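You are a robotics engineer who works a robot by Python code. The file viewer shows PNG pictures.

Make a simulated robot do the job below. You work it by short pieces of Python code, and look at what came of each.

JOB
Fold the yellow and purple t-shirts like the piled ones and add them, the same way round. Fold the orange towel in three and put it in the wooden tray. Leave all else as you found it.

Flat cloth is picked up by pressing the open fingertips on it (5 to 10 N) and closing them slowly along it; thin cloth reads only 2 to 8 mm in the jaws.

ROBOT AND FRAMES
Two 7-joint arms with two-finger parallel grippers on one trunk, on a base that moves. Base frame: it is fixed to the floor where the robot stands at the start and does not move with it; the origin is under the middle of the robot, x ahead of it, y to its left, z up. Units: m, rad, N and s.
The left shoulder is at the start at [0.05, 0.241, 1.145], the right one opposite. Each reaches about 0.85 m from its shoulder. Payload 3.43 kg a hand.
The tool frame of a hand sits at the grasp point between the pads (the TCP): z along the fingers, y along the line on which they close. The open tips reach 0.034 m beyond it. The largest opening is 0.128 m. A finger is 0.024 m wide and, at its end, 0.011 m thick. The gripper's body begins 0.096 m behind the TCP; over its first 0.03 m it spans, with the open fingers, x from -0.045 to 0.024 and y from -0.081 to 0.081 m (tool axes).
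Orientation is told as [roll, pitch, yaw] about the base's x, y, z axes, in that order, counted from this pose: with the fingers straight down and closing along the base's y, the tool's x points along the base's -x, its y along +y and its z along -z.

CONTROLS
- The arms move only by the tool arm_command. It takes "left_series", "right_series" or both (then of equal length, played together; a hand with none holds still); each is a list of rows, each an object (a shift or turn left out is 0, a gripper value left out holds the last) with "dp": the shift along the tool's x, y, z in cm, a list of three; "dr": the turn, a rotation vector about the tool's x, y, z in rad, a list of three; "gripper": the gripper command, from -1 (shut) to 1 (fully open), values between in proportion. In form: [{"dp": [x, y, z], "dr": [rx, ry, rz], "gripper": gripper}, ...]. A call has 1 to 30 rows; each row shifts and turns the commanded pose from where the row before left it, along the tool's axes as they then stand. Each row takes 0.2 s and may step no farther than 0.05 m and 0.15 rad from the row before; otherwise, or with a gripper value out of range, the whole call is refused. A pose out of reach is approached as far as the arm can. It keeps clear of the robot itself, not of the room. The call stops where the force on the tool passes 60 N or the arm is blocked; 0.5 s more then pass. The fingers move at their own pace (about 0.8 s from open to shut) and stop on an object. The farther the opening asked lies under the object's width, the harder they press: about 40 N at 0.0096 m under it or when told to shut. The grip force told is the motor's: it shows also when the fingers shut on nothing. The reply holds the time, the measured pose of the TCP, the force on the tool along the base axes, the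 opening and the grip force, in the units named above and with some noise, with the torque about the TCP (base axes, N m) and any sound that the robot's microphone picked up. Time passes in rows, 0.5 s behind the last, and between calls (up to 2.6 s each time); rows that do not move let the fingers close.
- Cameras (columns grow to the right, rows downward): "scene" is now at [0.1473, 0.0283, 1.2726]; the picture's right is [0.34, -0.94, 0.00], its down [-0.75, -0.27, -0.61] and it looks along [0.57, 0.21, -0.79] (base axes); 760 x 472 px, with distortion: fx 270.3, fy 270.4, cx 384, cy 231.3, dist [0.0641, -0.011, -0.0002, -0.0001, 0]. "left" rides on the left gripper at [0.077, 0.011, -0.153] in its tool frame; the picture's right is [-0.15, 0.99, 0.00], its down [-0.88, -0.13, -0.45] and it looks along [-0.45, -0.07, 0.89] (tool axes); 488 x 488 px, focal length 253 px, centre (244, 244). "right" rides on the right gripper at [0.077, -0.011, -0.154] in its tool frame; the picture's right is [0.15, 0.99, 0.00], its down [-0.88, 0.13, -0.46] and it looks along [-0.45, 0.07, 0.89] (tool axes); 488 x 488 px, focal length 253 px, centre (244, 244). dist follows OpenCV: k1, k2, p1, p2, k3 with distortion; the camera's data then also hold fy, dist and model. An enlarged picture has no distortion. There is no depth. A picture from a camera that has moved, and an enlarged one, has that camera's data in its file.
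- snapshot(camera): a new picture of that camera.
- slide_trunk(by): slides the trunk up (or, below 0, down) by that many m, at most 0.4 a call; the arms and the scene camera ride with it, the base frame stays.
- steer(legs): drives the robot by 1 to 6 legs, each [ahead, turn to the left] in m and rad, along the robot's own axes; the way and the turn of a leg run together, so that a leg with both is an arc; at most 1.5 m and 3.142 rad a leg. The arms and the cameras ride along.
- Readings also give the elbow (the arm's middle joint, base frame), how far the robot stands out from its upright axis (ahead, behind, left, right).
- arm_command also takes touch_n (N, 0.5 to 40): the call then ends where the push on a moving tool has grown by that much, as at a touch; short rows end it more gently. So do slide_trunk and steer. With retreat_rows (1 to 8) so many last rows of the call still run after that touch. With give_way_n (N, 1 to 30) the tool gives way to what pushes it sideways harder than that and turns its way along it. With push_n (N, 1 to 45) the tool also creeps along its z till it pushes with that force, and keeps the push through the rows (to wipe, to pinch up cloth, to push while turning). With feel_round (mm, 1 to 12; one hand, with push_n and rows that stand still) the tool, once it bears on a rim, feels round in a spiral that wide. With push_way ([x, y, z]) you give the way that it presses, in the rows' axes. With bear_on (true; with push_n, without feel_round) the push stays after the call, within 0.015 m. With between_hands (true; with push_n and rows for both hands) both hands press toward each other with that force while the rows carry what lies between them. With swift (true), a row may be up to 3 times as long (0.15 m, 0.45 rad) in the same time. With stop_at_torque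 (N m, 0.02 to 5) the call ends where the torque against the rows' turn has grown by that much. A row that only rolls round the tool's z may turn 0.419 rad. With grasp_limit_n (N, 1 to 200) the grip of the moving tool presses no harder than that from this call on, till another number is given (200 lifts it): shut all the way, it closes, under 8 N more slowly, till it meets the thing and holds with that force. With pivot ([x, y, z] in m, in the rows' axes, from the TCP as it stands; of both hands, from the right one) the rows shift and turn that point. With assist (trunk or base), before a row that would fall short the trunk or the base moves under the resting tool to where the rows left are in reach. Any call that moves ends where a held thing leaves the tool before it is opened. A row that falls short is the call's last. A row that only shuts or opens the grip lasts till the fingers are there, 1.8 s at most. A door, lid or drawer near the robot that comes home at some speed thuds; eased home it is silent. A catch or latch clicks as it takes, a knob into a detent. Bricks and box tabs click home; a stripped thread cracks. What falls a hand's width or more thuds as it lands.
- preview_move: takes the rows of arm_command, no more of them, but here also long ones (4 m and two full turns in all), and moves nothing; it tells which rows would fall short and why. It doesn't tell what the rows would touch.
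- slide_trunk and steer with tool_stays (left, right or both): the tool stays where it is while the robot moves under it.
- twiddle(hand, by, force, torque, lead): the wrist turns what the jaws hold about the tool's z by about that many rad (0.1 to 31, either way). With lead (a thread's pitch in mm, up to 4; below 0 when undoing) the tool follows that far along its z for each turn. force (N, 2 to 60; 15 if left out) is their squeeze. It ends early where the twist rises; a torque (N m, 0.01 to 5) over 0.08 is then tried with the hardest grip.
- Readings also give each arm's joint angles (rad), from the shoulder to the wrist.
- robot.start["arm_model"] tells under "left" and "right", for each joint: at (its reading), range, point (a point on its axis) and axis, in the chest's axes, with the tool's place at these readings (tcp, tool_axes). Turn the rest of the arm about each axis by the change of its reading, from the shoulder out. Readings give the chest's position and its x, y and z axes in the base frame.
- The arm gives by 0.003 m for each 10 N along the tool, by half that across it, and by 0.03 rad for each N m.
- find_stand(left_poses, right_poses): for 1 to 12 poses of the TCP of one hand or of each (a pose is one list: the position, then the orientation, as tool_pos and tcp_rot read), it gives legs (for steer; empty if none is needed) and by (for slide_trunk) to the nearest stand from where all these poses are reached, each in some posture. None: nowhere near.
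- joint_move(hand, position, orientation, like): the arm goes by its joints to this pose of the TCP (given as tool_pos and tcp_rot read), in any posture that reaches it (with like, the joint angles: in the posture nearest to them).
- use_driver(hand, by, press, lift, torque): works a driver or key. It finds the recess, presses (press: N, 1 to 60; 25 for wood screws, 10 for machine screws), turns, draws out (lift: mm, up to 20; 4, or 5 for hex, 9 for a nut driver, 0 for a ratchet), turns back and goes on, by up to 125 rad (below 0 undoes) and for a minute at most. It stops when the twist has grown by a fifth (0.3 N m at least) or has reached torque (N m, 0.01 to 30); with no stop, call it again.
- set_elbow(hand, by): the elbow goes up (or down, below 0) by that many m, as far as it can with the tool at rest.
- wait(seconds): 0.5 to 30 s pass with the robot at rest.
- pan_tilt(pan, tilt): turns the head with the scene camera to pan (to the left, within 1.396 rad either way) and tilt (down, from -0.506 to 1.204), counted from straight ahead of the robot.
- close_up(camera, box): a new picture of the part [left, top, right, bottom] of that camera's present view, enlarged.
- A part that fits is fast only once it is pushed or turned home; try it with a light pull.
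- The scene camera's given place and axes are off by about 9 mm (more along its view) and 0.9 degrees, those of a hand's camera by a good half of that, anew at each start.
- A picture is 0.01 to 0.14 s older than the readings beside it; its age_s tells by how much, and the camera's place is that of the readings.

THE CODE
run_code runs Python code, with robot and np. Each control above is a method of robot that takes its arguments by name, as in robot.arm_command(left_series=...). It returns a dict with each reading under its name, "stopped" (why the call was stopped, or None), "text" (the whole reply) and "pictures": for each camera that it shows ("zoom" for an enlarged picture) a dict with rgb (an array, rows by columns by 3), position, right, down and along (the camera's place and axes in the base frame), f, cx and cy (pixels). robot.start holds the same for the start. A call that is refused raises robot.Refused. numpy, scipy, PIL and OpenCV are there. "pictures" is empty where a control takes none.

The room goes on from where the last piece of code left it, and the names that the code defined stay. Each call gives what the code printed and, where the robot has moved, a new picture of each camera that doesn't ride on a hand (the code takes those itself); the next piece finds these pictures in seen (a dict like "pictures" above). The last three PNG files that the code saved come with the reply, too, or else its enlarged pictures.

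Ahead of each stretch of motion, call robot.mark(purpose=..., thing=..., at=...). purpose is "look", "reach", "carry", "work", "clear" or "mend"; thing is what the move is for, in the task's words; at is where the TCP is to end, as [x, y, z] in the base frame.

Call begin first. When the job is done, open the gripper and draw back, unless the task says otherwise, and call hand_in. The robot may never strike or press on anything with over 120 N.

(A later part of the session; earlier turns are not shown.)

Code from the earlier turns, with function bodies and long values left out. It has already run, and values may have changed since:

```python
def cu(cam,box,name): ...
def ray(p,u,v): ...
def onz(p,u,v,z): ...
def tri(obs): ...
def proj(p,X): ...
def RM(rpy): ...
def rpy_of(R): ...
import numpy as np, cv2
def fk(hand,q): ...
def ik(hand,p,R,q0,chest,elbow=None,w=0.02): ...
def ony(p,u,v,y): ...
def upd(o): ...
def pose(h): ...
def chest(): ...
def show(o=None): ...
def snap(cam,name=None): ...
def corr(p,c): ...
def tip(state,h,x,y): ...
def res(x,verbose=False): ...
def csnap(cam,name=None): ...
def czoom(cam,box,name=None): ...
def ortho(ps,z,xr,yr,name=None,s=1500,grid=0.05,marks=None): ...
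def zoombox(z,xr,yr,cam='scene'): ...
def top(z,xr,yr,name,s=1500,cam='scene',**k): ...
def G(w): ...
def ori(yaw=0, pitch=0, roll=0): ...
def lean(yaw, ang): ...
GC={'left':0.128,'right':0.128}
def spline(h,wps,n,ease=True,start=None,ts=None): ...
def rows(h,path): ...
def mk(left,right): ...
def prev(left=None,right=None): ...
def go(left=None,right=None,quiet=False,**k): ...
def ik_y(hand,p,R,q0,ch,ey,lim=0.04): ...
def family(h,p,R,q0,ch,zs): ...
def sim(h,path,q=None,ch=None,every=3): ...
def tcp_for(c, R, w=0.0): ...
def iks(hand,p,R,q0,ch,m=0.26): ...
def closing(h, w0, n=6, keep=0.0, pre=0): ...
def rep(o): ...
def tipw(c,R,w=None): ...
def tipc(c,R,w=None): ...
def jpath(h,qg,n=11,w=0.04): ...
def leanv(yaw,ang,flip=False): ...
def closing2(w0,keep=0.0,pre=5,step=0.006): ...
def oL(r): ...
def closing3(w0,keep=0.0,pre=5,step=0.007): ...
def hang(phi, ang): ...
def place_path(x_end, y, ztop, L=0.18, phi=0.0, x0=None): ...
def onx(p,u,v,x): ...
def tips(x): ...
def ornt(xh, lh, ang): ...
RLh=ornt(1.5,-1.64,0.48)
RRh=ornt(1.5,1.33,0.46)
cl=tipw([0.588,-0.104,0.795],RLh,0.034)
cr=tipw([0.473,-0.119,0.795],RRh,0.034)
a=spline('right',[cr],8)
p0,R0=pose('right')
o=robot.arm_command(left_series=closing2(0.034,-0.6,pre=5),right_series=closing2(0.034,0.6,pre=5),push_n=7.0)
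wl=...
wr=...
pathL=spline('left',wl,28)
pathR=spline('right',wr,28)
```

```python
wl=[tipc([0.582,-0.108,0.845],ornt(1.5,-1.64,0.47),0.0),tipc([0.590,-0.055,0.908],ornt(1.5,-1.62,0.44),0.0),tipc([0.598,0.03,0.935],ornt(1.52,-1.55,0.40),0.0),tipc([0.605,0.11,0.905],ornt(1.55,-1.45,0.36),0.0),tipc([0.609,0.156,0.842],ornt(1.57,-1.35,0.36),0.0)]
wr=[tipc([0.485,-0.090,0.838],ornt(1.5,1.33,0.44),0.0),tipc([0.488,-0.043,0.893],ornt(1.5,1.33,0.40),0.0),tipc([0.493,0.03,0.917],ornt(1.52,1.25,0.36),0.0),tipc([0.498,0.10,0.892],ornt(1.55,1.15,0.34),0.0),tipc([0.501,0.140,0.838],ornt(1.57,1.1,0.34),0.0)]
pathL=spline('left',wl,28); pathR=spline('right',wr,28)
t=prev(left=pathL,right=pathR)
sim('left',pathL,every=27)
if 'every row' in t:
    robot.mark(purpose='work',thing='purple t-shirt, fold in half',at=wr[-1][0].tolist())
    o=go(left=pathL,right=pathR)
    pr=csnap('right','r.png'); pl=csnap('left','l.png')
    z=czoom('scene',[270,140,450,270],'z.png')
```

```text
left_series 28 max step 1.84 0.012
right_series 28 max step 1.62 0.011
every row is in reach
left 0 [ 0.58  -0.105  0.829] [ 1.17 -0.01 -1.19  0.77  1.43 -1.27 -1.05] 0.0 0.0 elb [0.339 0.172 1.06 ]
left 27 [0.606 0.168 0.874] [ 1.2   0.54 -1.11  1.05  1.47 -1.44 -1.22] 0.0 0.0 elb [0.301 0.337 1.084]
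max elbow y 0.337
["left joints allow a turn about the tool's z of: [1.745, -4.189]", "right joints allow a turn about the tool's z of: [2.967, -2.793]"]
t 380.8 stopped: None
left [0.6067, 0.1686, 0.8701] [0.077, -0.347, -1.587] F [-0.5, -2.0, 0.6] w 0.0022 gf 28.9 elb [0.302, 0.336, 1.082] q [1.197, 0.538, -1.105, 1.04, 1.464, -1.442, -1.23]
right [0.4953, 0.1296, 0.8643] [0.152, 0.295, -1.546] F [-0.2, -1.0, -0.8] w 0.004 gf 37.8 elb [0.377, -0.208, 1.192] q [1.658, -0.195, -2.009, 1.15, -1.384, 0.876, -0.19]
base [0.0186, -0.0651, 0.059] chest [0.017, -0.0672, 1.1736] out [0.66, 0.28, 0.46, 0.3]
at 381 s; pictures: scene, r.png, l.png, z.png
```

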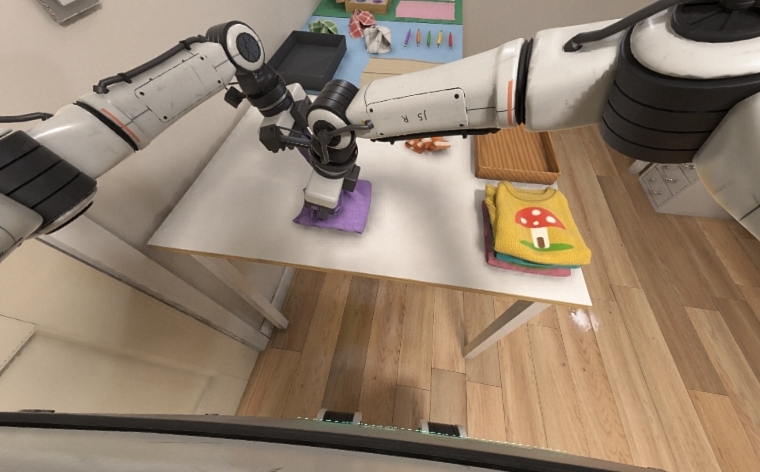

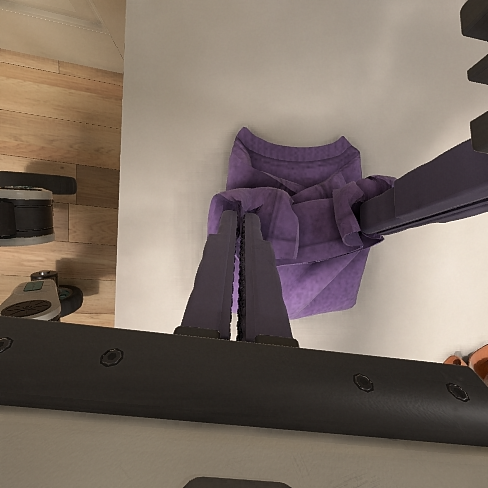

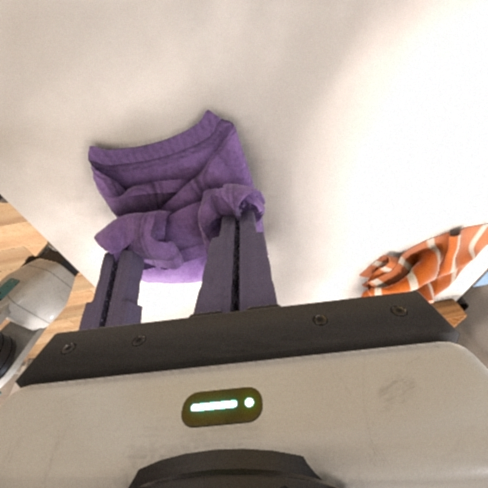

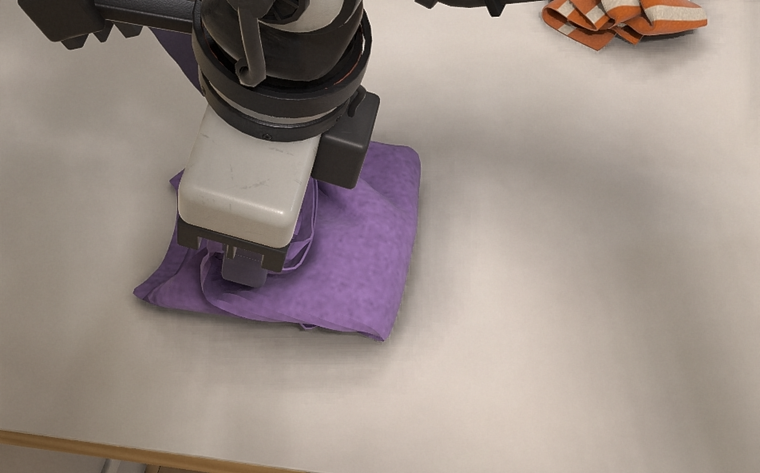

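```python
print('fold near',onz(z,384,340,0.795),'fold far',onz(z,418,150,0.80),'collar near',onz(z,135,293,0.785))
print('R cam: collar',onz(pr,244,126,0.786),onz(pr,343,136,0.786),'fold far',onz(pr,355,306,0.797),'lip edge',onz(pr,300,262,0.835),'curl',onz(pr,300,196,0.83))
print('L cam: collar',onz(pl,90,146,0.786),onz(pl,209,110,0.786),'fold',onz(pl,170,282,0.797))
print('tri fold far corner',tri([(z,418,150),(pr,355,306)]))
ortho([pr],0.80,(0.42,0.70),(-0.02,0.26),'or.png',s=2400,grid=0.05)
```

```text
fold near [0.483 0.057 0.795] fold far [0.635 0.063 0.8  ] collar near [0.501 0.22  0.785]
R cam: collar [0.503 0.224 0.786] [0.598 0.231 0.786] fold far [0.641 0.065 0.797] lip edge [0.553 0.117 0.835] curl [0.546 0.169 0.83 ]
L cam: collar [0.504 0.223 0.786] [0.603 0.233 0.786] fold [0.509 0.047 0.797]
tri fold far corner (array([0.642, 0.064, 0.794]), [np.float64(0.000951579843839041), np.float64(0.0009515798438390758)])
at 381 s; pictures: or.png
```

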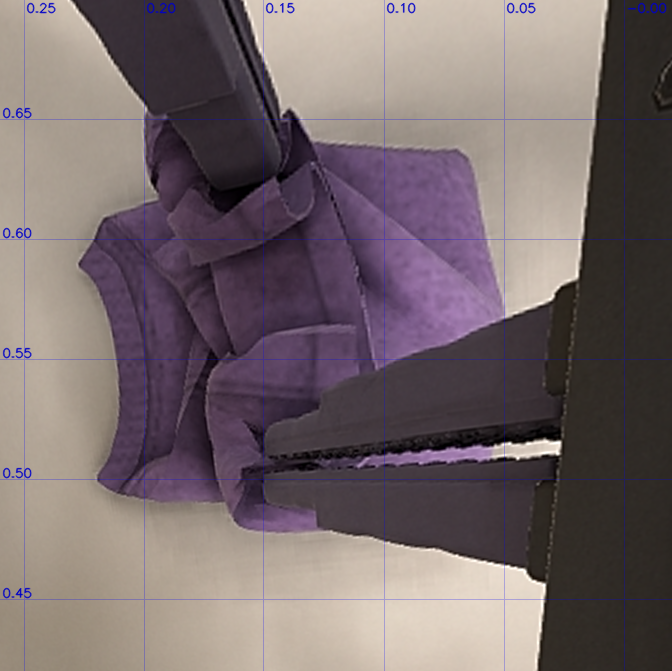

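```python
l1=tipc([0.610,0.146,0.830],ornt(1.57,-1.35,0.36),0.0)
r1=tipc([0.500,0.130,0.828],ornt(1.57,1.1,0.34),0.0)
pl_=spline('left',[l1],3)+[(l1[0],l1[1],0.03)]*3
pr_=spline('right',[r1],3)+[(r1[0],r1[1],0.03)]*3
RPk=ornt(0.05,1.45,0.28)
wr=[tipc([0.498,0.128,0.858],ornt(1.55,1.1,0.34),0.034),tipc([0.505,0.06,0.885],ornt(1.15,1.15,0.36),0.045),tipc([0.535,-0.04,0.885],ornt(0.5,1.3,0.34),0.05),tipc([0.555,-0.06,0.87],RPk,0.05)]
wl=[tipc([0.610,0.150,0.860],ornt(1.57,-1.35,0.34),0.034),tipc([0.60,0.135,0.878],ornt(1.57,-1.35,0.30),0.05),tipc([0.575,0.10,0.875],ornt(1.57,-1.4,0.26),0.066),tipc([0.558,0.085,0.858],ornt(1.57,-1.45,0.22),0.07)]
a=spline('left',wl,18,start=l1[:2]); pathL=pl_+[(r[0],r[1],max(r[2],0.03)) for r in a]
a=spline('right',wr,18,start=r1[:2]); pathR=pr_+[(r[0],r[1],max(r[2],0.03)) for r in a]
t=prev(left=pathL,right=pathR)
sim('left',pathL,every=12); sim('right',pathR,every=12)
if 'every row' in t:
    robot.mark(purpose='clear',thing='purple t-shirt, let go of the hem',at=wl[-1][0].tolist())
    o=go(left=pathL,right=pathR)
    pr=csnap('right','r.png'); pl=csnap('left','l.png')
    z=czoom('scene',[270,140,450,270],'z.png')
```

```text
left_series 24 max step 1.01 0.013
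right_series 24 max step 2.13 0.113
every row is in reach
left 0 [0.607 0.165 0.868] [ 1.19  0.53 -1.11  1.04  1.46 -1.43 -1.22] 0.0 0.0 elb [0.302 0.335 1.08 ]
left 12 [0.603 0.153 0.906] [ 1.26  0.53 -1.12  1.12  1.45 -1.51 -1.12] 0.0 0.0 elb [0.309 0.334 1.097]
left 23 [0.557 0.092 0.891] [ 1.23  0.49 -1.19  1.34  1.38 -1.55 -0.86] 0.0 0.0 elb [0.312 0.323 1.087]
max elbow y 0.335
right 0 [0.495 0.127 0.863] [ 1.66 -0.19 -2.01  1.17 -1.39  0.87 -0.18] 0.0 0.0 elb [ 0.378 -0.211  1.192]
right 12 [0.503 0.035 0.917] [ 1.83  0.13 -2.02  1.51 -1.34  0.84  0.3 ] 0.0 0.0 elb [ 0.384 -0.308  1.245]
right 23 [ 0.554 -0.069  0.903] [ 1.82  0.3  -2.1   1.38 -1.08  0.93  0.89] 0.0 0.0 elb [ 0.381 -0.361  1.237]
max elbow y -0.211
["left joints allow a turn about the tool's z of: [2.094, -4.189]", "right joints allow a turn about the tool's z of: [2.443, -3.84]"]
t 389.9 stopped: None
left [0.5571, 0.0923, 0.8906] [0.031, -0.223, -1.581] F [0.7, -0.7, 0.4] w 0.0683 gf 0.0 elb [0.311, 0.324, 1.088] q [1.232, 0.494, -1.192, 1.344, 1.381, -1.534, -0.862]
right [0.5541, -0.0692, 0.9031] [-0.276, 0.04, -3.101] F [-0.6, -1.0, -0.1] w 0.0508 gf 0.0 elb [0.381, -0.359, 1.239] q [1.82, 0.293, -2.115, 1.368, -1.061, 0.932, 0.878]
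base [0.0186, -0.0651, 0.059] chest [0.017, -0.0671, 1.1747] out [0.63, 0.28, 0.44, 0.39]
at 390 s; pictures: scene, r.png, l.png, z.png
```

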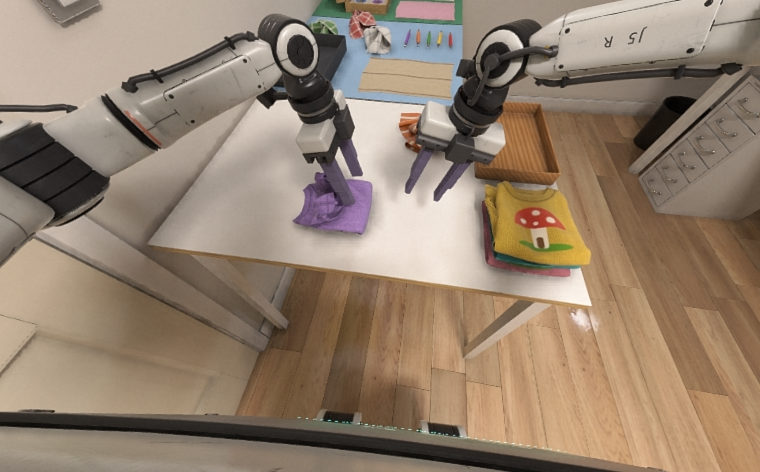

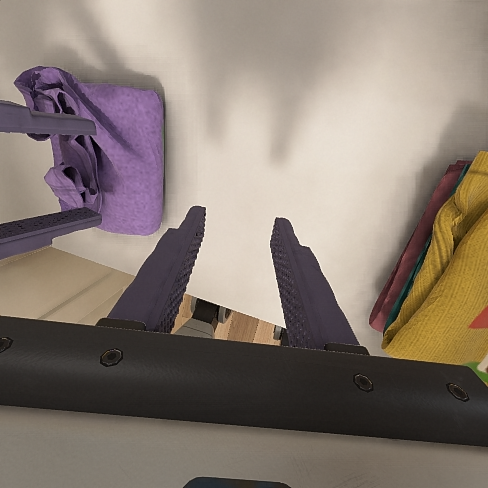

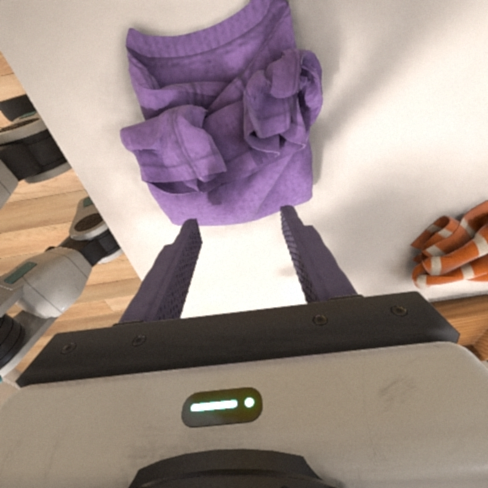

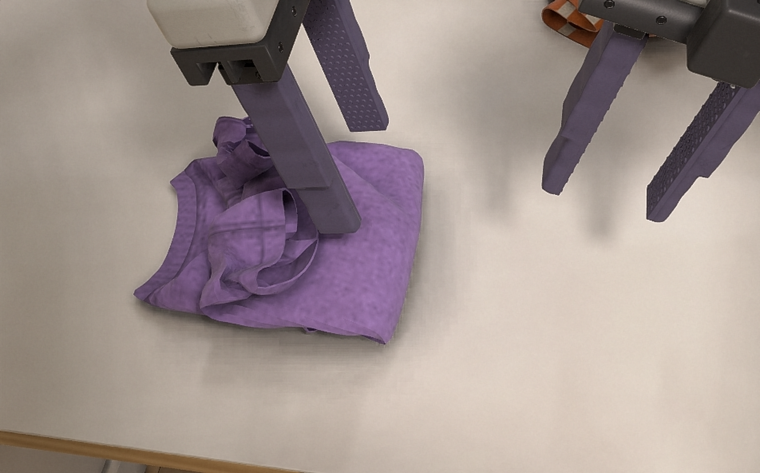

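```python
wl=[tipc([0.558,0.088,0.830],ornt(1.57,-1.45,0.22),0.07),tipc([0.558,0.112,0.821],ornt(1.57,-1.45,0.22),0.07),tipc([0.558,0.165,0.821],ornt(1.57,-1.45,0.18),0.07),tipc([0.558,0.215,0.814],ornt(1.57,-1.3,0.10),0.07),tipc([0.560,0.248,0.816],ornt(1.57,0.0,0.05),0.07),tipc([0.575,0.258,0.85],ornt(1.57,0.3,0.14),0.07),tipc([0.60,0.25,0.90],ornt(1.5,0.3,0.3),0.06)]
pathL=spline('left',wl,26,ts=[0.1,0.22,0.42,0.62,0.76,0.88,1.0])
print([np.round(tips(r),3).tolist() for r in pathL])
t=prev(left=pathL)
sim('left',pathL,every=5)
```

```text
[[0.558, 0.085, 0.85], [0.558, 0.086, 0.842], [0.558, 0.087, 0.834], [0.558, 0.089, 0.829], [0.558, 0.094, 0.825], [0.558, 0.103, 0.822], [0.558, 0.113, 0.821], [0.558, 0.124, 0.821], [0.558, 0.136, 0.821], [0.558, 0.148, 0.821], [0.558, 0.161, 0.821], [0.558, 0.173, 0.82], [0.558, 0.186, 0.818], [0.558, 0.198, 0.816], [0.558, 0.209, 0.814], [0.558, 0.221, 0.814], [0.559, 0.233, 0.814], [0.559, 0.244, 0.815], [0.561, 0.25, 0.817], [0.565, 0.254, 0.827], [0.571, 0.257, 0.841], [0.577, 0.258, 0.854], [0.583, 0.257, 0.866], [0.589, 0.255, 0.878], [0.595, 0.253, 0.89], [0.6, 0.25, 0.9]]
left_series 26 max step 1.47 0.048
every row is in reach
left 0 [0.557 0.092 0.883] [ 1.22  0.49 -1.2   1.34  1.37 -1.52 -0.87] 0.0 0.0 elb [0.311 0.323 1.085]
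left 5 [0.557 0.11  0.855] [ 1.18  0.52 -1.21  1.32  1.36 -1.48 -0.91] 0.0 0.0 elb [0.303 0.33  1.075]
left 10 [0.557 0.167 0.854] [ 1.18  0.61 -1.2   1.3   1.37 -1.5  -1.01] 0.0 0.0 elb [0.289 0.354 1.081]
left 15 [0.557 0.224 0.848] [ 1.19  0.68 -1.23  1.29  1.32 -1.51 -1.07] 0.0 0.0 elb [0.278 0.371 1.087]
left 20 [0.567 0.256 0.875] [ 1.24  0.73 -1.25  1.37  1.23 -1.53 -1.04] 0.0 0.0 elb [0.272 0.384 1.102]
left 25 [0.59  0.247 0.932] [ 1.32  0.75 -1.25  1.49  1.13 -1.53 -1.01] 0.0 0.0 elb [0.273 0.388 1.121]
max elbow y 0.389
at 390 s; pictures: scene
```

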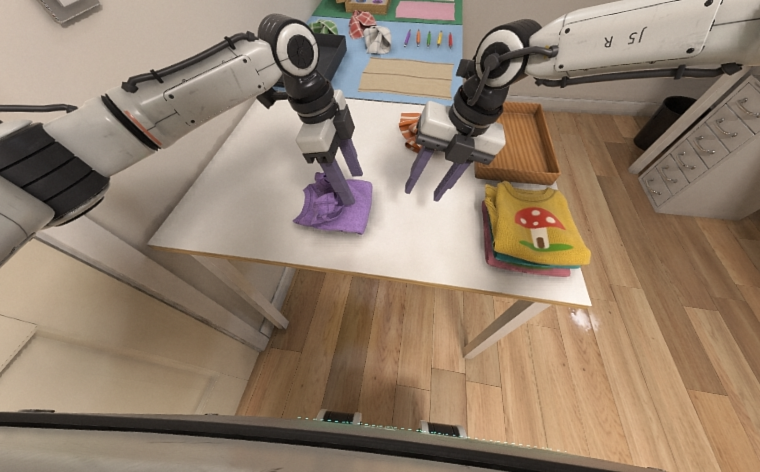

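```python
wl=[tipc([0.558,0.088,0.830],ornt(1.57,-1.45,0.20),0.07),tipc([0.558,0.112,0.821],ornt(1.57,-1.45,0.16),0.07),tipc([0.558,0.165,0.821],ornt(1.57,-1.45,0.02),0.07),tipc([0.558,0.215,0.814],ornt(1.57,1.57,0.14),0.07),tipc([0.560,0.245,0.817],ornt(1.57,1.5,0.25),0.07),tipc([0.585,0.262,0.852],ornt(1.5,1.25,0.32),0.07),tipc([0.65,0.27,0.90],ornt(1.35,0.8,0.42),0.06)]
pathL=spline('left',wl,26,ts=[0.1,0.22,0.42,0.62,0.74,0.86,1.0])
t=prev(left=pathL)
sim('left',pathL,every=5)
if 'every row' in t:
    robot.mark(purpose='work',thing='purple t-shirt, stroke the hem flat',at=wl[4][0].tolist())
    o=go(left=pathL)
    pr=csnap('right','r.png'); pl=csnap('left','l.png')
    z=czoom('scene',[270,140,450,270],'z.png')
```

```text
left_series 26 max step 1.72 0.054
every row is in reach
left 0 [0.557 0.092 0.883] [ 1.22  0.49 -1.2   1.34  1.37 -1.52 -0.87] 0.0 0.0 elb [0.311 0.323 1.085]
left 5 [0.557 0.109 0.856] [ 1.2   0.49 -1.23  1.31  1.33 -1.5  -0.89] 0.0 0.0 elb [0.308 0.324 1.078]
left 10 [0.558 0.162 0.855] [ 1.24  0.53 -1.28  1.29  1.29 -1.58 -0.93] 0.0 0.0 elb [0.306 0.334 1.089]
left 15 [0.558 0.215 0.848] [ 1.26  0.56 -1.36  1.27  1.18 -1.63 -0.94] 0.0 0.0 elb [0.304 0.34  1.096]
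left 20 [0.58  0.251 0.883] [ 1.34  0.58 -1.41  1.3   1.08 -1.65 -1.01] 0.0 0.0 elb [0.306 0.345 1.117]
left 25 [0.64  0.26  0.931] [ 1.42  0.56 -1.41  1.22  1.01 -1.53 -1.2 ] 0.0 0.0 elb [0.313 0.341 1.138]
max elbow y 0.348
["left joints allow a turn about the tool's z of: [1.745, -5.061]"]
t 395.7 stopped: None
left [0.64, 0.2599, 0.932] [0.225, 0.353, -1.742] F [-0.8, -0.5, 1.0] w 0.0612 gf 0.1 elb [0.314, 0.339, 1.136] q [1.417, 0.552, -1.386, 1.215, 1.002, -1.548, -1.204]
right [0.5541, -0.0691, 0.903] [-0.276, 0.042, -3.102] F [-0.6, -1.0, 0.0] w 0.0508 gf 0.0 elb [0.381, -0.359, 1.239] q [1.82, 0.293, -2.115, 1.37, -1.063, 0.93, 0.878]
base [0.0186, -0.0651, 0.059] chest [0.017, -0.0671, 1.1743] out [0.69, 0.28, 0.46, 0.39]
at 396 s; pictures: scene, r.png, l.png, z.png
```

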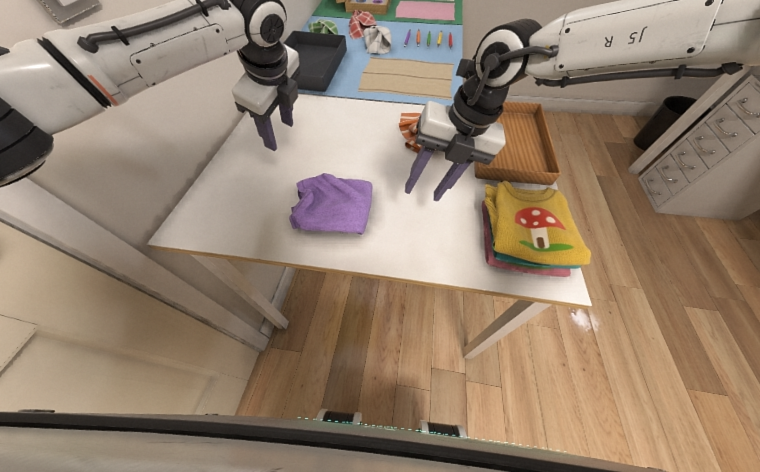

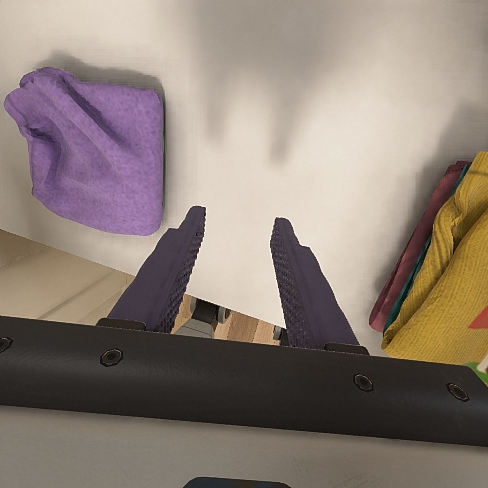

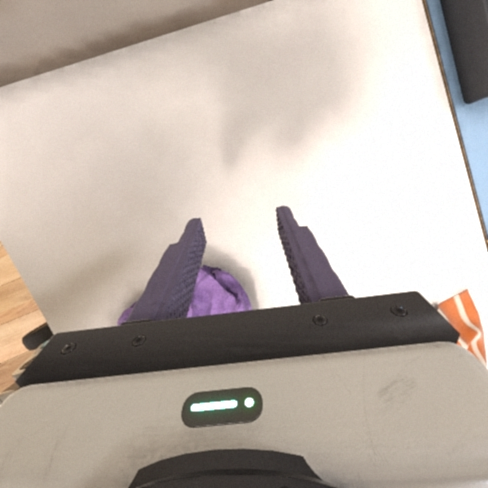

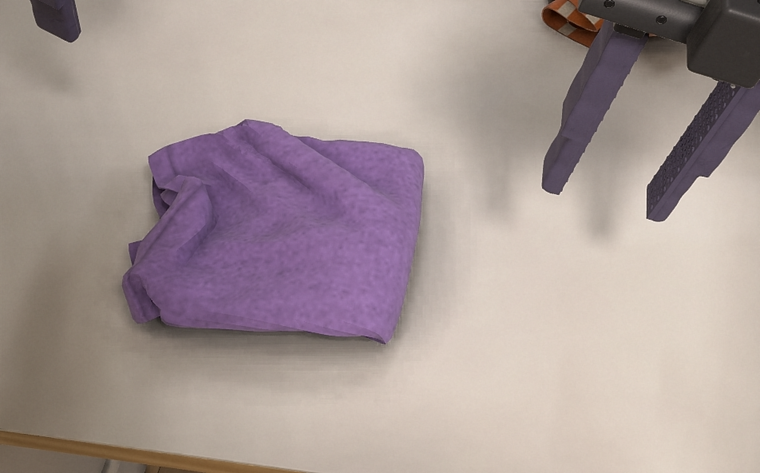

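```python
top(0.805,(0.42,0.70),(-0.02,0.28),'t.png',s=2400,grid=0.05)
z2=czoom('right',[0,50,200,250],'z2.png')
print('fold far',tri([(z,418,152),(pr,160,93)]),'fold near',tri([(z,385,343),(pr,155,232)]),'peak',tri([(z,247,121),(pr,48,68)]))
top(0.84,(0.42,0.70),(-0.44,-0.14),'t2.png',s=2400,grid=0.05)
```

```text
fold far (array([0.637, 0.062, 0.795]), [np.float64(0.0022438007269552267), np.float64(0.002243800726955131)]) fold near (array([0.486, 0.058, 0.79 ]), [np.float64(0.0014180039802916724), np.float64(0.0014180039802916943)]) peak (array([0.637, 0.181, 0.806]), [np.float64(0.0019078972657394508), np.float64(0.0019078972657392893)])
at 396 s; pictures: t.png, z2.png, t2.png
```

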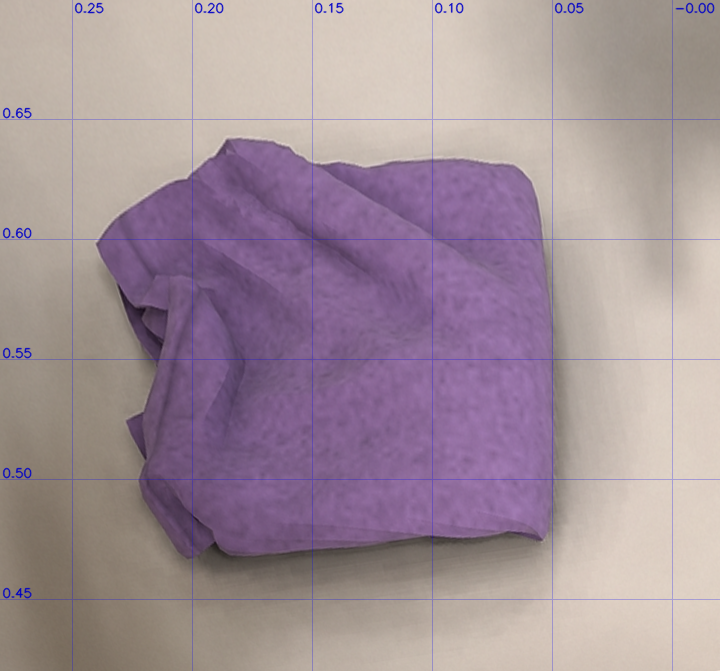

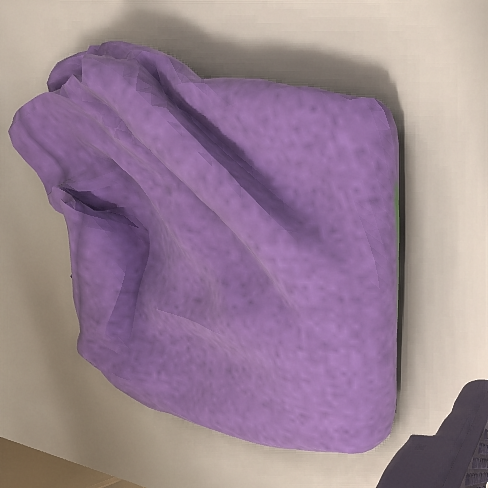

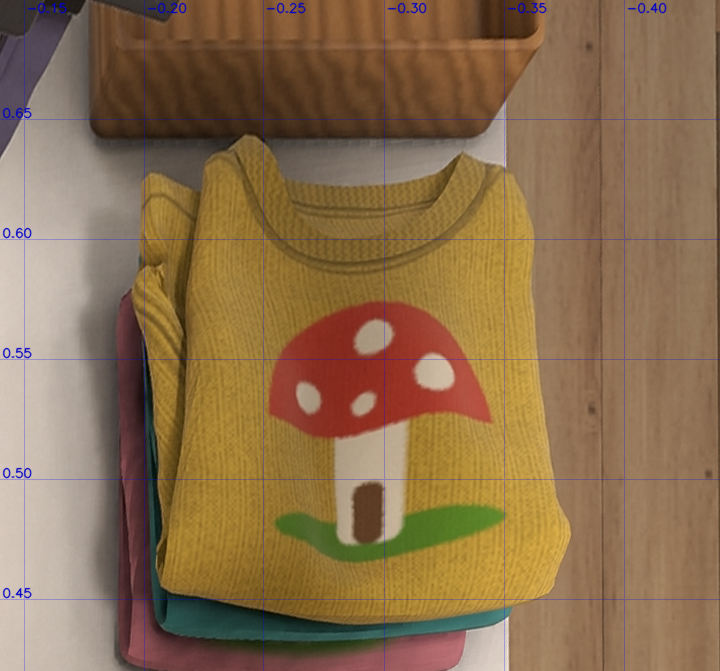

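```python
RP=ori(-np.pi+0.04,-0.05,0.27)
c=tipc([0.556,0.069,0.808],RP,0.05)
pathR=spline('right',[tipc([0.556,0.03,0.862],RP,0.05),tipc([0.556,0.064,0.835],RP,0.05),c],10)
t=prev(right=pathR+spline('right',[tipc([0.556,0.069,0.788],RP,0.05)],2,start=c[:2]))
if 'every row' in t:
    robot.mark(purpose='reach',thing='purple t-shirt, fold edge of the packet',at=(c[0]-[0,0,0.014]).tolist())
    o=go(right=pathR,quiet=True)
    pr0=csnap('right','r0.png')
    R=pose('right')[1]
    o=robot.arm_command(right_series=closing2(0.05,0.6,pre=6,step=0.007),push_n=8,push_way=(R.T@[0,0,-1]).tolist()); GC['right']=0.0
    upd(o); show()
    pr=csnap('right','r.png')
    z=czoom('scene',[270,140,450,270],'z.png')
```

```text
right_series 12 max step 2.1 0.005
every row is in reach
left [0.6392, 0.2601, 0.9318] [0.225, 0.353, -1.742] F [-0.3, -0.8, 0.9] w 0.0612 gf 0.1 elb [0.314, 0.34, 1.136] q [1.415, 0.553, -1.386, 1.216, 1.002, -1.548, -1.203]
right [0.5548, 0.0491, 0.8214] [-0.281, 0.068, -3.112] F [-0.4, 2.3, 7.7] w 0.0088 gf 33.2 elb [0.387, -0.244, 1.168] q [1.585, -0.079, -2.117, 0.979, -1.108, 0.862, 0.934]
base [0.0187, -0.0651, 0.059] chest [0.0163, -0.0671, 1.1743] out [0.69, 0.28, 0.46, 0.3]
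at 402 s; pictures: scene, r0.png, r.png, z.png
```

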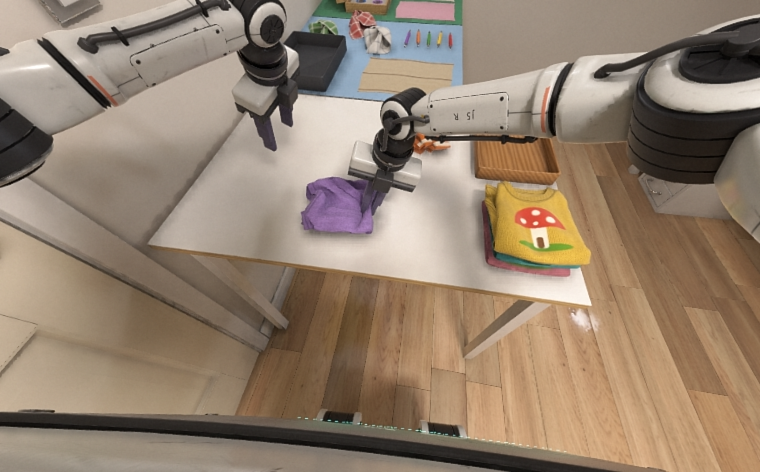

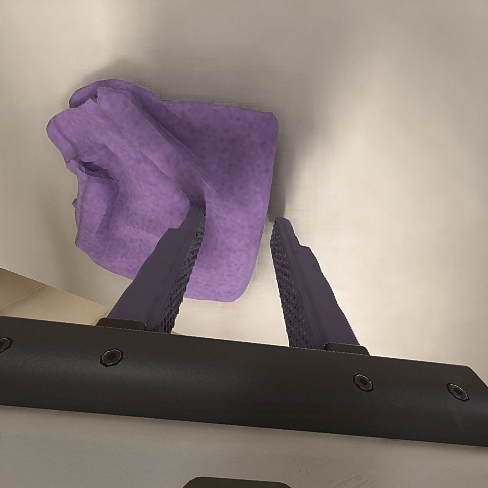

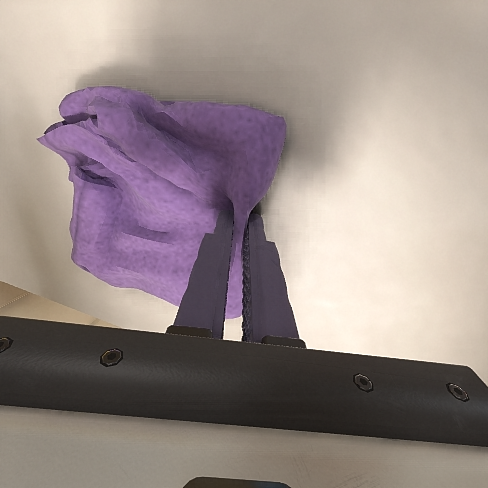

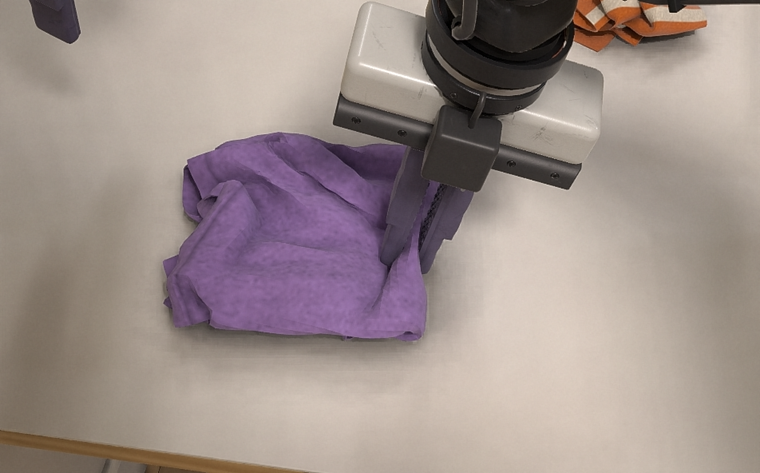

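```python
wr=[tipc([0.556,0.075,0.87],ornt(0.04,1.3,0.24),0.0),tipc([0.56,0.075,0.975],ornt(0.15,1.0,0.22),0.0),tipc([0.575,-0.04,1.05],ornt(0.7,0.5,0.25),0.0),tipc([0.60,-0.20,1.07],ornt(1.3,0.1,0.32),0.0),tipc([0.62,-0.286,1.065],hang(0,-0.40),0.0)]
print(hang(0,-0.40))
pathR=spline('right',wr,30)
t=prev(right=pathR)
sim('right',pathR,every=10)
if 'every row' in t:
    robot.mark(purpose='carry',thing='purple t-shirt, onto the pile',at=[0.46,-0.286,0.89])
    o=go(right=pathR)
    pr=csnap('right','r.png')
    z=czoom('scene',[450,0,730,290],'z.png')
```

```text
[[-0.     0.921  0.389]
 [ 1.     0.     0.   ]
 [ 0.     0.389 -0.921]]
right_series 30 max step 2.51 0.088
every row is in reach
right 0 [0.555 0.053 0.833] [ 1.61 -0.09 -2.11  0.98 -1.1   0.88  0.94] 0.0 0.0 elb [ 0.385 -0.241  1.176]
right 10 [0.557 0.065 1.023] [ 1.95 -0.14 -1.97  0.96 -1.03  1.23  0.83] 0.0 0.0 elb [ 0.362 -0.226  1.281]
right 20 [ 0.579 -0.133  1.098] [ 2.15  0.39 -1.96  1.43 -1.22  1.32 -0.03] 0.0 0.0 elb [ 0.336 -0.388  1.33 ]
right 29 [ 0.607 -0.286  1.096] [ 2.19  0.75 -2.03  1.59 -1.42  1.29 -0.73] 0.0 0.0 elb [ 0.293 -0.489  1.308]
max elbow y -0.225
["right joints allow a turn about the tool's z of: [3.84, -2.269]"]
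t 408.6 stopped: None
left [0.6398, 0.2602, 0.9313] [0.223, 0.353, -1.742] F [0.2, -0.4, 1.8] w 0.0612 gf 0.0 elb [0.314, 0.34, 1.136] q [1.415, 0.553, -1.386, 1.216, 1.002, -1.548, -1.203]
right [0.6091, -0.2844, 1.0951] [0.393, -0.016, -1.567] F [-1.2, 0.6, -0.2] w 0.008 gf 30.7 elb [0.297, -0.485, 1.308] q [2.187, 0.73, -2.023, 1.576, -1.424, 1.3, -0.731]
base [0.0186, -0.0651, 0.059] chest [0.0171, -0.067, 1.1749] out [0.69, 0.28, 0.46, 0.51]
at 409 s; pictures: scene, r.png, z.png
```

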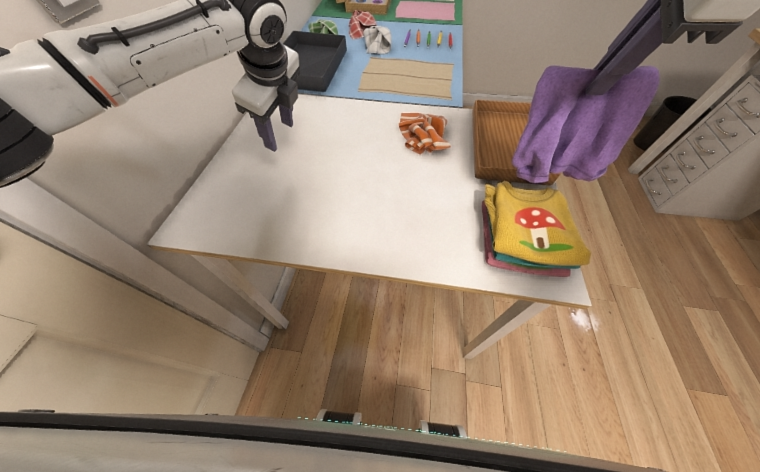

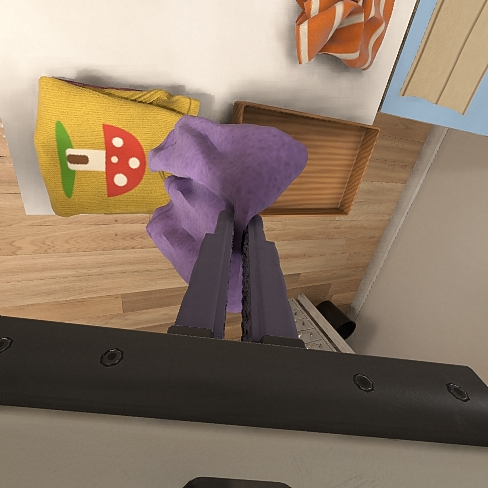

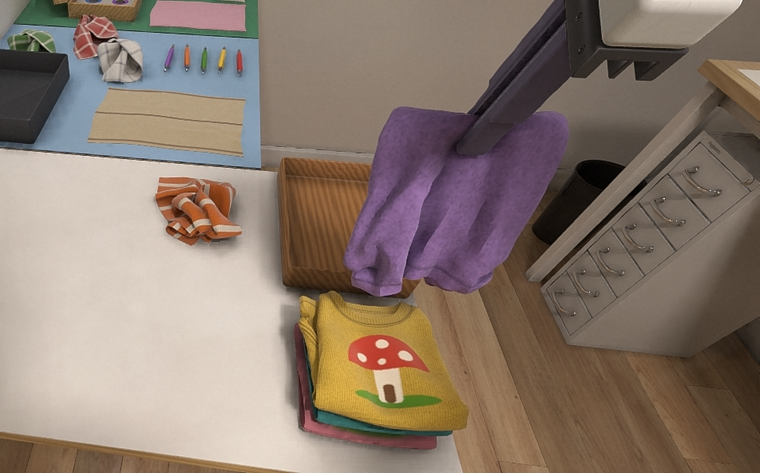

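```python
for nm,a_,b_ in [('top spot',(381,344),(134,162)),('left spot',(363,354),(117,142)),('right spot',(405,356),(120,180)),('door',(391,393),(79,159)),('grass L',(356,391),(57,122)),('grass R',(441,401),(68,199)),('purple end L',(384,295),(148,160)),('purple end R',(470,291),(147,230)),('fold corner L',(392,110),(305,152)),('yel corner',(316,407),(40,80)),('yel corner R',(464,424),(55,213))]:
    print(nm,tri([(z,*a_),(pr,*b_)]))
pl=csnap('left','l.png')
```

```text
top spot (array([ 0.556, -0.292,  0.844]), [np.float64(0.0010771525898985671), np.float64(0.0010771525898986552)])
left spot (array([ 0.537, -0.268,  0.843]), [np.float64(0.0008940008255823598), np.float64(0.000894000825582489)])
right spot (array([ 0.537, -0.315,  0.848]), [np.float64(0.0005012492869222562), np.float64(0.0005012492869222089)])
door (array([ 0.491, -0.296,  0.835]), [np.float64(0.0021376810985628244), np.float64(0.002137681098562886)])
grass L (array([ 0.477, -0.251,  0.849]), [np.float64(6.456852903153986e-05), np.float64(6.456852903158443e-05)])
grass R (array([ 0.476, -0.342,  0.852]), [np.float64(8.134043444681579e-05), np.float64(8.134043444677753e-05)])
purple end L (array([ 0.57 , -0.271,  0.91 ]), [np.float64(0.0018442549336409745), np.float64(0.001844254933640999)])
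purple end R (array([ 0.565, -0.348,  0.933]), [np.float64(0.001054272940656576), np.float64(0.0010542729406563228)])
fold corner L (array([ 0.667, -0.225,  1.061]), [np.float64(0.0012369908699469197), np.float64(0.0012369908699471478)])
yel corner (array([ 0.463, -0.213,  0.827]), [np.float64(0.0004965448929530507), np.float64(0.0004965448929531608)])
yel corner R (array([ 0.456, -0.366,  0.841]), [np.float64(0.0007523478246569114), np.float64(0.0007523478246569078)])
at 410 s; pictures: l.png
```

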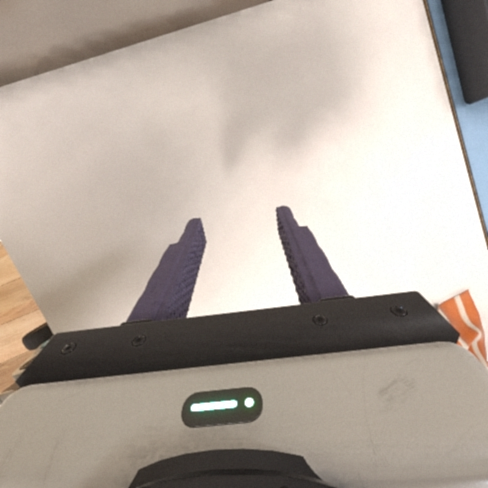

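```python
Y=-0.289
pts=[(0.662,1.047,-0.42),(0.688,1.014,-0.44),(0.678,0.999,-0.45),(0.635,0.997,-0.48),(0.585,0.985,-0.52),(0.54,0.957,-0.57),(0.50,0.914,-0.62),(0.476,0.874,-0.66)]
wr=[tipc([x,Y,z_],hang(0,a_),0.0) for x,z_,a_ in pts]
pathR=spline('right',wr,30)
t=prev(right=pathR)
sim('right',pathR,every=10)
if 'every row' in t:
    o=go(right=pathR)
    pr=csnap('right','r.png'); pl=csnap('left')
    z=czoom('scene',[450,130,650,290],'z.png')
```

```text
right_series 30 max step 1.59 0.014
every row is in reach
right 0 [ 0.616 -0.285  1.094] [ 2.18  0.72 -2.02  1.55 -1.43  1.29 -0.75] 0.0 0.0 elb [ 0.3   -0.482  1.307]
right 10 [ 0.646 -0.289  1.028] [ 2.05  0.72 -2.08  1.55 -1.57  1.1  -0.69] 0.0 0.0 elb [ 0.314 -0.483  1.279]
right 20 [ 0.511 -0.289  0.976] [ 2.11  1.02 -2.2   2.25 -2.05  1.12 -0.16] 0.0 0.0 elb [ 0.255 -0.549  1.256]
right 29 [ 0.455 -0.289  0.901] [ 1.88  1.06 -2.31  2.45 -2.56  1.18  0.17] 0.0 0.0 elb [ 0.258 -0.558  1.212]
max elbow y -0.462
["right joints allow a turn about the tool's z of: [3.142, -3.316]"]
t 417.0 stopped: None
left [0.6398, 0.2601, 0.9316] [0.225, 0.353, -1.742] F [-0.2, -1.3, 0.8] w 0.0612 gf 0.0 elb [0.314, 0.34, 1.135] q [1.417, 0.553, -1.386, 1.216, 1.004, -1.55, -1.204]
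right [0.4555, -0.2883, 0.9] [0.661, 0.009, -1.567] F [-0.2, -0.5, -1.8] w 0.008 gf 30.1 elb [0.249, -0.566, 1.1879] q [1.738, 1.121, -2.149, 2.449, -2.562, 1.215, 0.089]
base [0.0186, -0.0651, 0.059] chest [0.017, -0.067, 1.1732] out [0.69, 0.28, 0.46, 0.58]
at 417 s; pictures: scene, r.png, z.png
```

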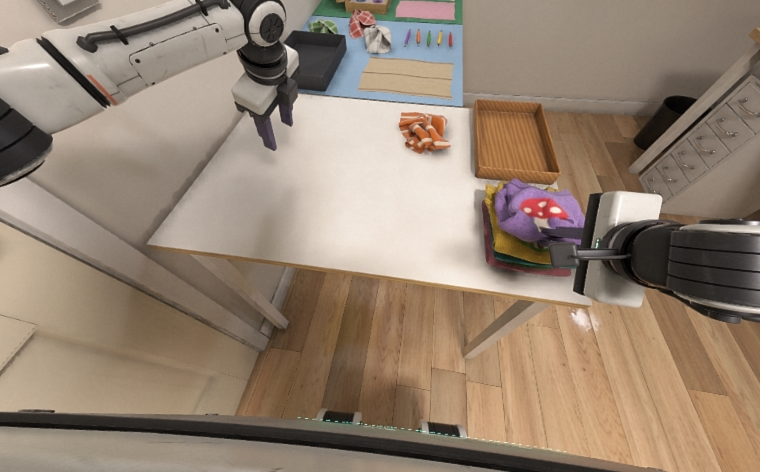

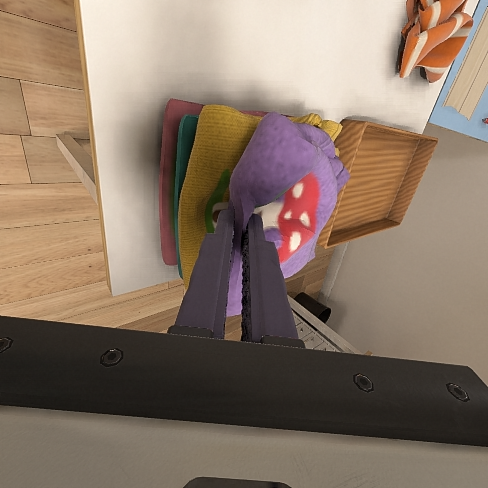

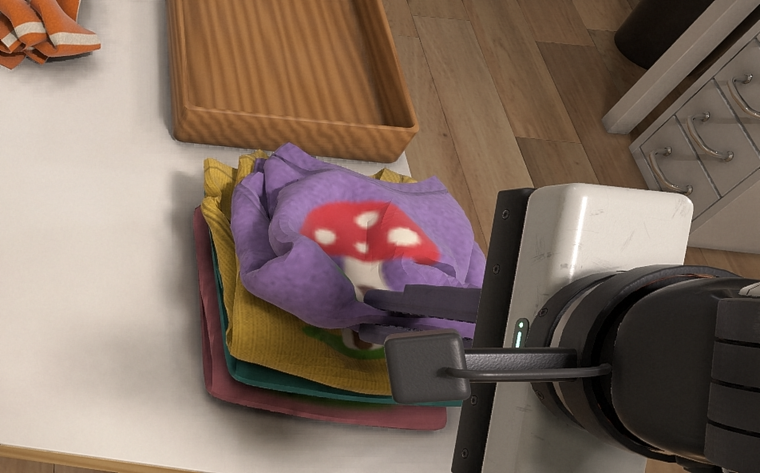

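```python
z2=czoom('right',[150,80,390,320],'z2.png')
z=czoom('scene',[475,165,600,280],'z.png')
```

```text
at 420 s; pictures: z2.png, z.png
```

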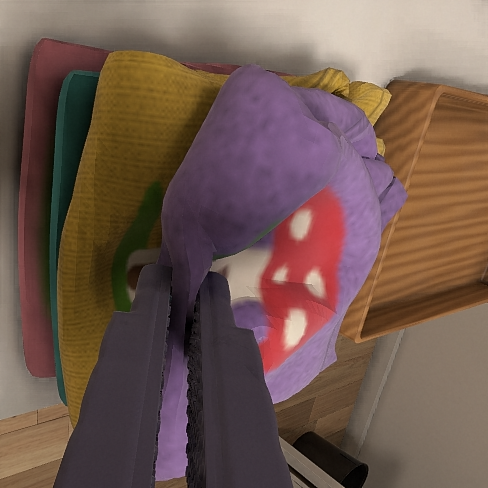

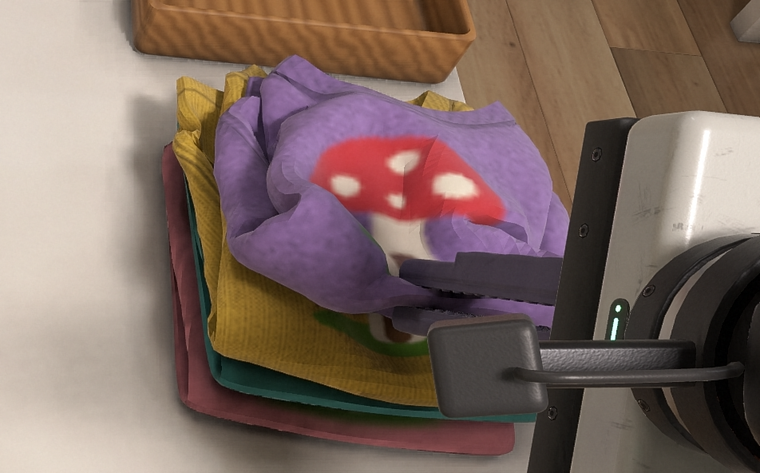

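```python
for nm,a_,b_ in [('top spot',(404,160),(315,281)),('left spot',(344,185),(300,222)),('right spot',(456,186),(294,327)),('small',(396,200),(280,275)),('collar L',(296,56),(404,192)),('collar R',(499,102),(334,361)),('fold corner L',(235,255),(252,67)),('yel corner',(217,355),(110,53)),('teal corner',(222,382),(68,72)),('pink corner',(186,408),(42,39)),('yel far',(180,78),(390,92))]:
    print(nm,tri([(z,*a_),(z2,*b_)]))
```

```text
top spot (array([ 0.547, -0.287,  0.88 ]), [np.float64(0.0008260250767551132), np.float64(0.0008260250767548803)])
left spot (array([ 0.531, -0.26 ,  0.876]), [np.float64(0.00018097443695050077), np.float64(0.0001809744369505315)])
right spot (array([ 0.524, -0.3  ,  0.892]), [np.float64(0.0008401112210111164), np.float64(0.0008401112210112512)])
small (array([ 0.524, -0.281,  0.878]), [np.float64(3.615770215724922e-05), np.float64(3.6157702157299656e-05)])
collar L (array([ 0.623, -0.251,  0.866]), [np.float64(0.001069527885979051), np.float64(0.0010695278859790746)])
collar R (array([ 0.608, -0.35 ,  0.865]), [np.float64(0.0004286254419736386), np.float64(0.000428625441973746)])
fold corner L (array([ 0.485, -0.208,  0.877]), [np.float64(0.0022241857510543737), np.float64(0.0022241857510543043)])
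yel corner (array([ 0.459, -0.211,  0.834]), [np.float64(0.0024895173805285884), np.float64(0.0024895173805285845)])
teal corner (array([ 0.455, -0.219,  0.815]), [np.float64(0.0011592516609120614), np.float64(0.0011592516609119535)])
pink corner (array([ 0.455, -0.21 ,  0.789]), [np.float64(0.0025946647232923882), np.float64(0.0025946647232924654)])
yel far (array([ 0.634, -0.205,  0.833]), [np.float64(0.0006125596046309301), np.float64(0.0006125596046310352)])
at 420 s; pictures: none, as the robot has not moved
```

```python
r1=tipc([0.469,Y,0.871],hang(0,-0.63),0.0)
pr_=spline('right',[r1],2)+[(r1[0],r1[1],0.03)]*3
wr=[tipc([0.448,Y,0.872],hang(0,-0.50),0.03),tipc([0.426,Y,0.874],hang(0,-0.35),0.03),tipc([0.425,Y,0.905],hang(0,-0.28),0.03),tipc([0.45,Y+0.01,0.95],hang(0,-0.25),0.03)]
a=spline('right',wr,14,start=r1[:2]); pathR=pr_+[(r[0],r[1],max(r[2],0.03)) for r in a]
t=prev(right=pathR)
if 'every row' in t:
    robot.mark(purpose='clear',thing='purple t-shirt',at=wr[-1][0].tolist())
    o=go(right=pathR)
    pr=csnap('right'); 
    z2=czoom('right',[130,60,410,340],'z2.png')
    z=czoom('scene',[475,165,600,280],'z.png')
```

```text
right_series 19 max step 1.78 0.05
every row is in reach
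["right joints allow a turn about the tool's z of: [3.316, -2.618]"]
t 424.6 stopped: None
left [0.6398, 0.26, 0.9315] [0.223, 0.353, -1.742] F [0.8, -1.3, 0.3] w 0.0612 gf 0.1 elb [0.314, 0.34, 1.135] q [1.417, 0.553, -1.386, 1.216, 1.004, -1.552, -1.204]
right [0.4415, -0.279, 0.9834] [0.248, -0.007, -1.573] F [-1.1, -0.1, -0.7] w 0.03 gf 0.1 elb [0.26, -0.549, 1.244] q [2.025, 1.026, -1.939, 2.227, -1.611, 1.375, -0.323]
base [0.0186, -0.0651, 0.059] chest [0.017, -0.0671, 1.1729] out [0.69, 0.28, 0.46, 0.56]
at 425 s; pictures: scene, z2.png, z.png
```

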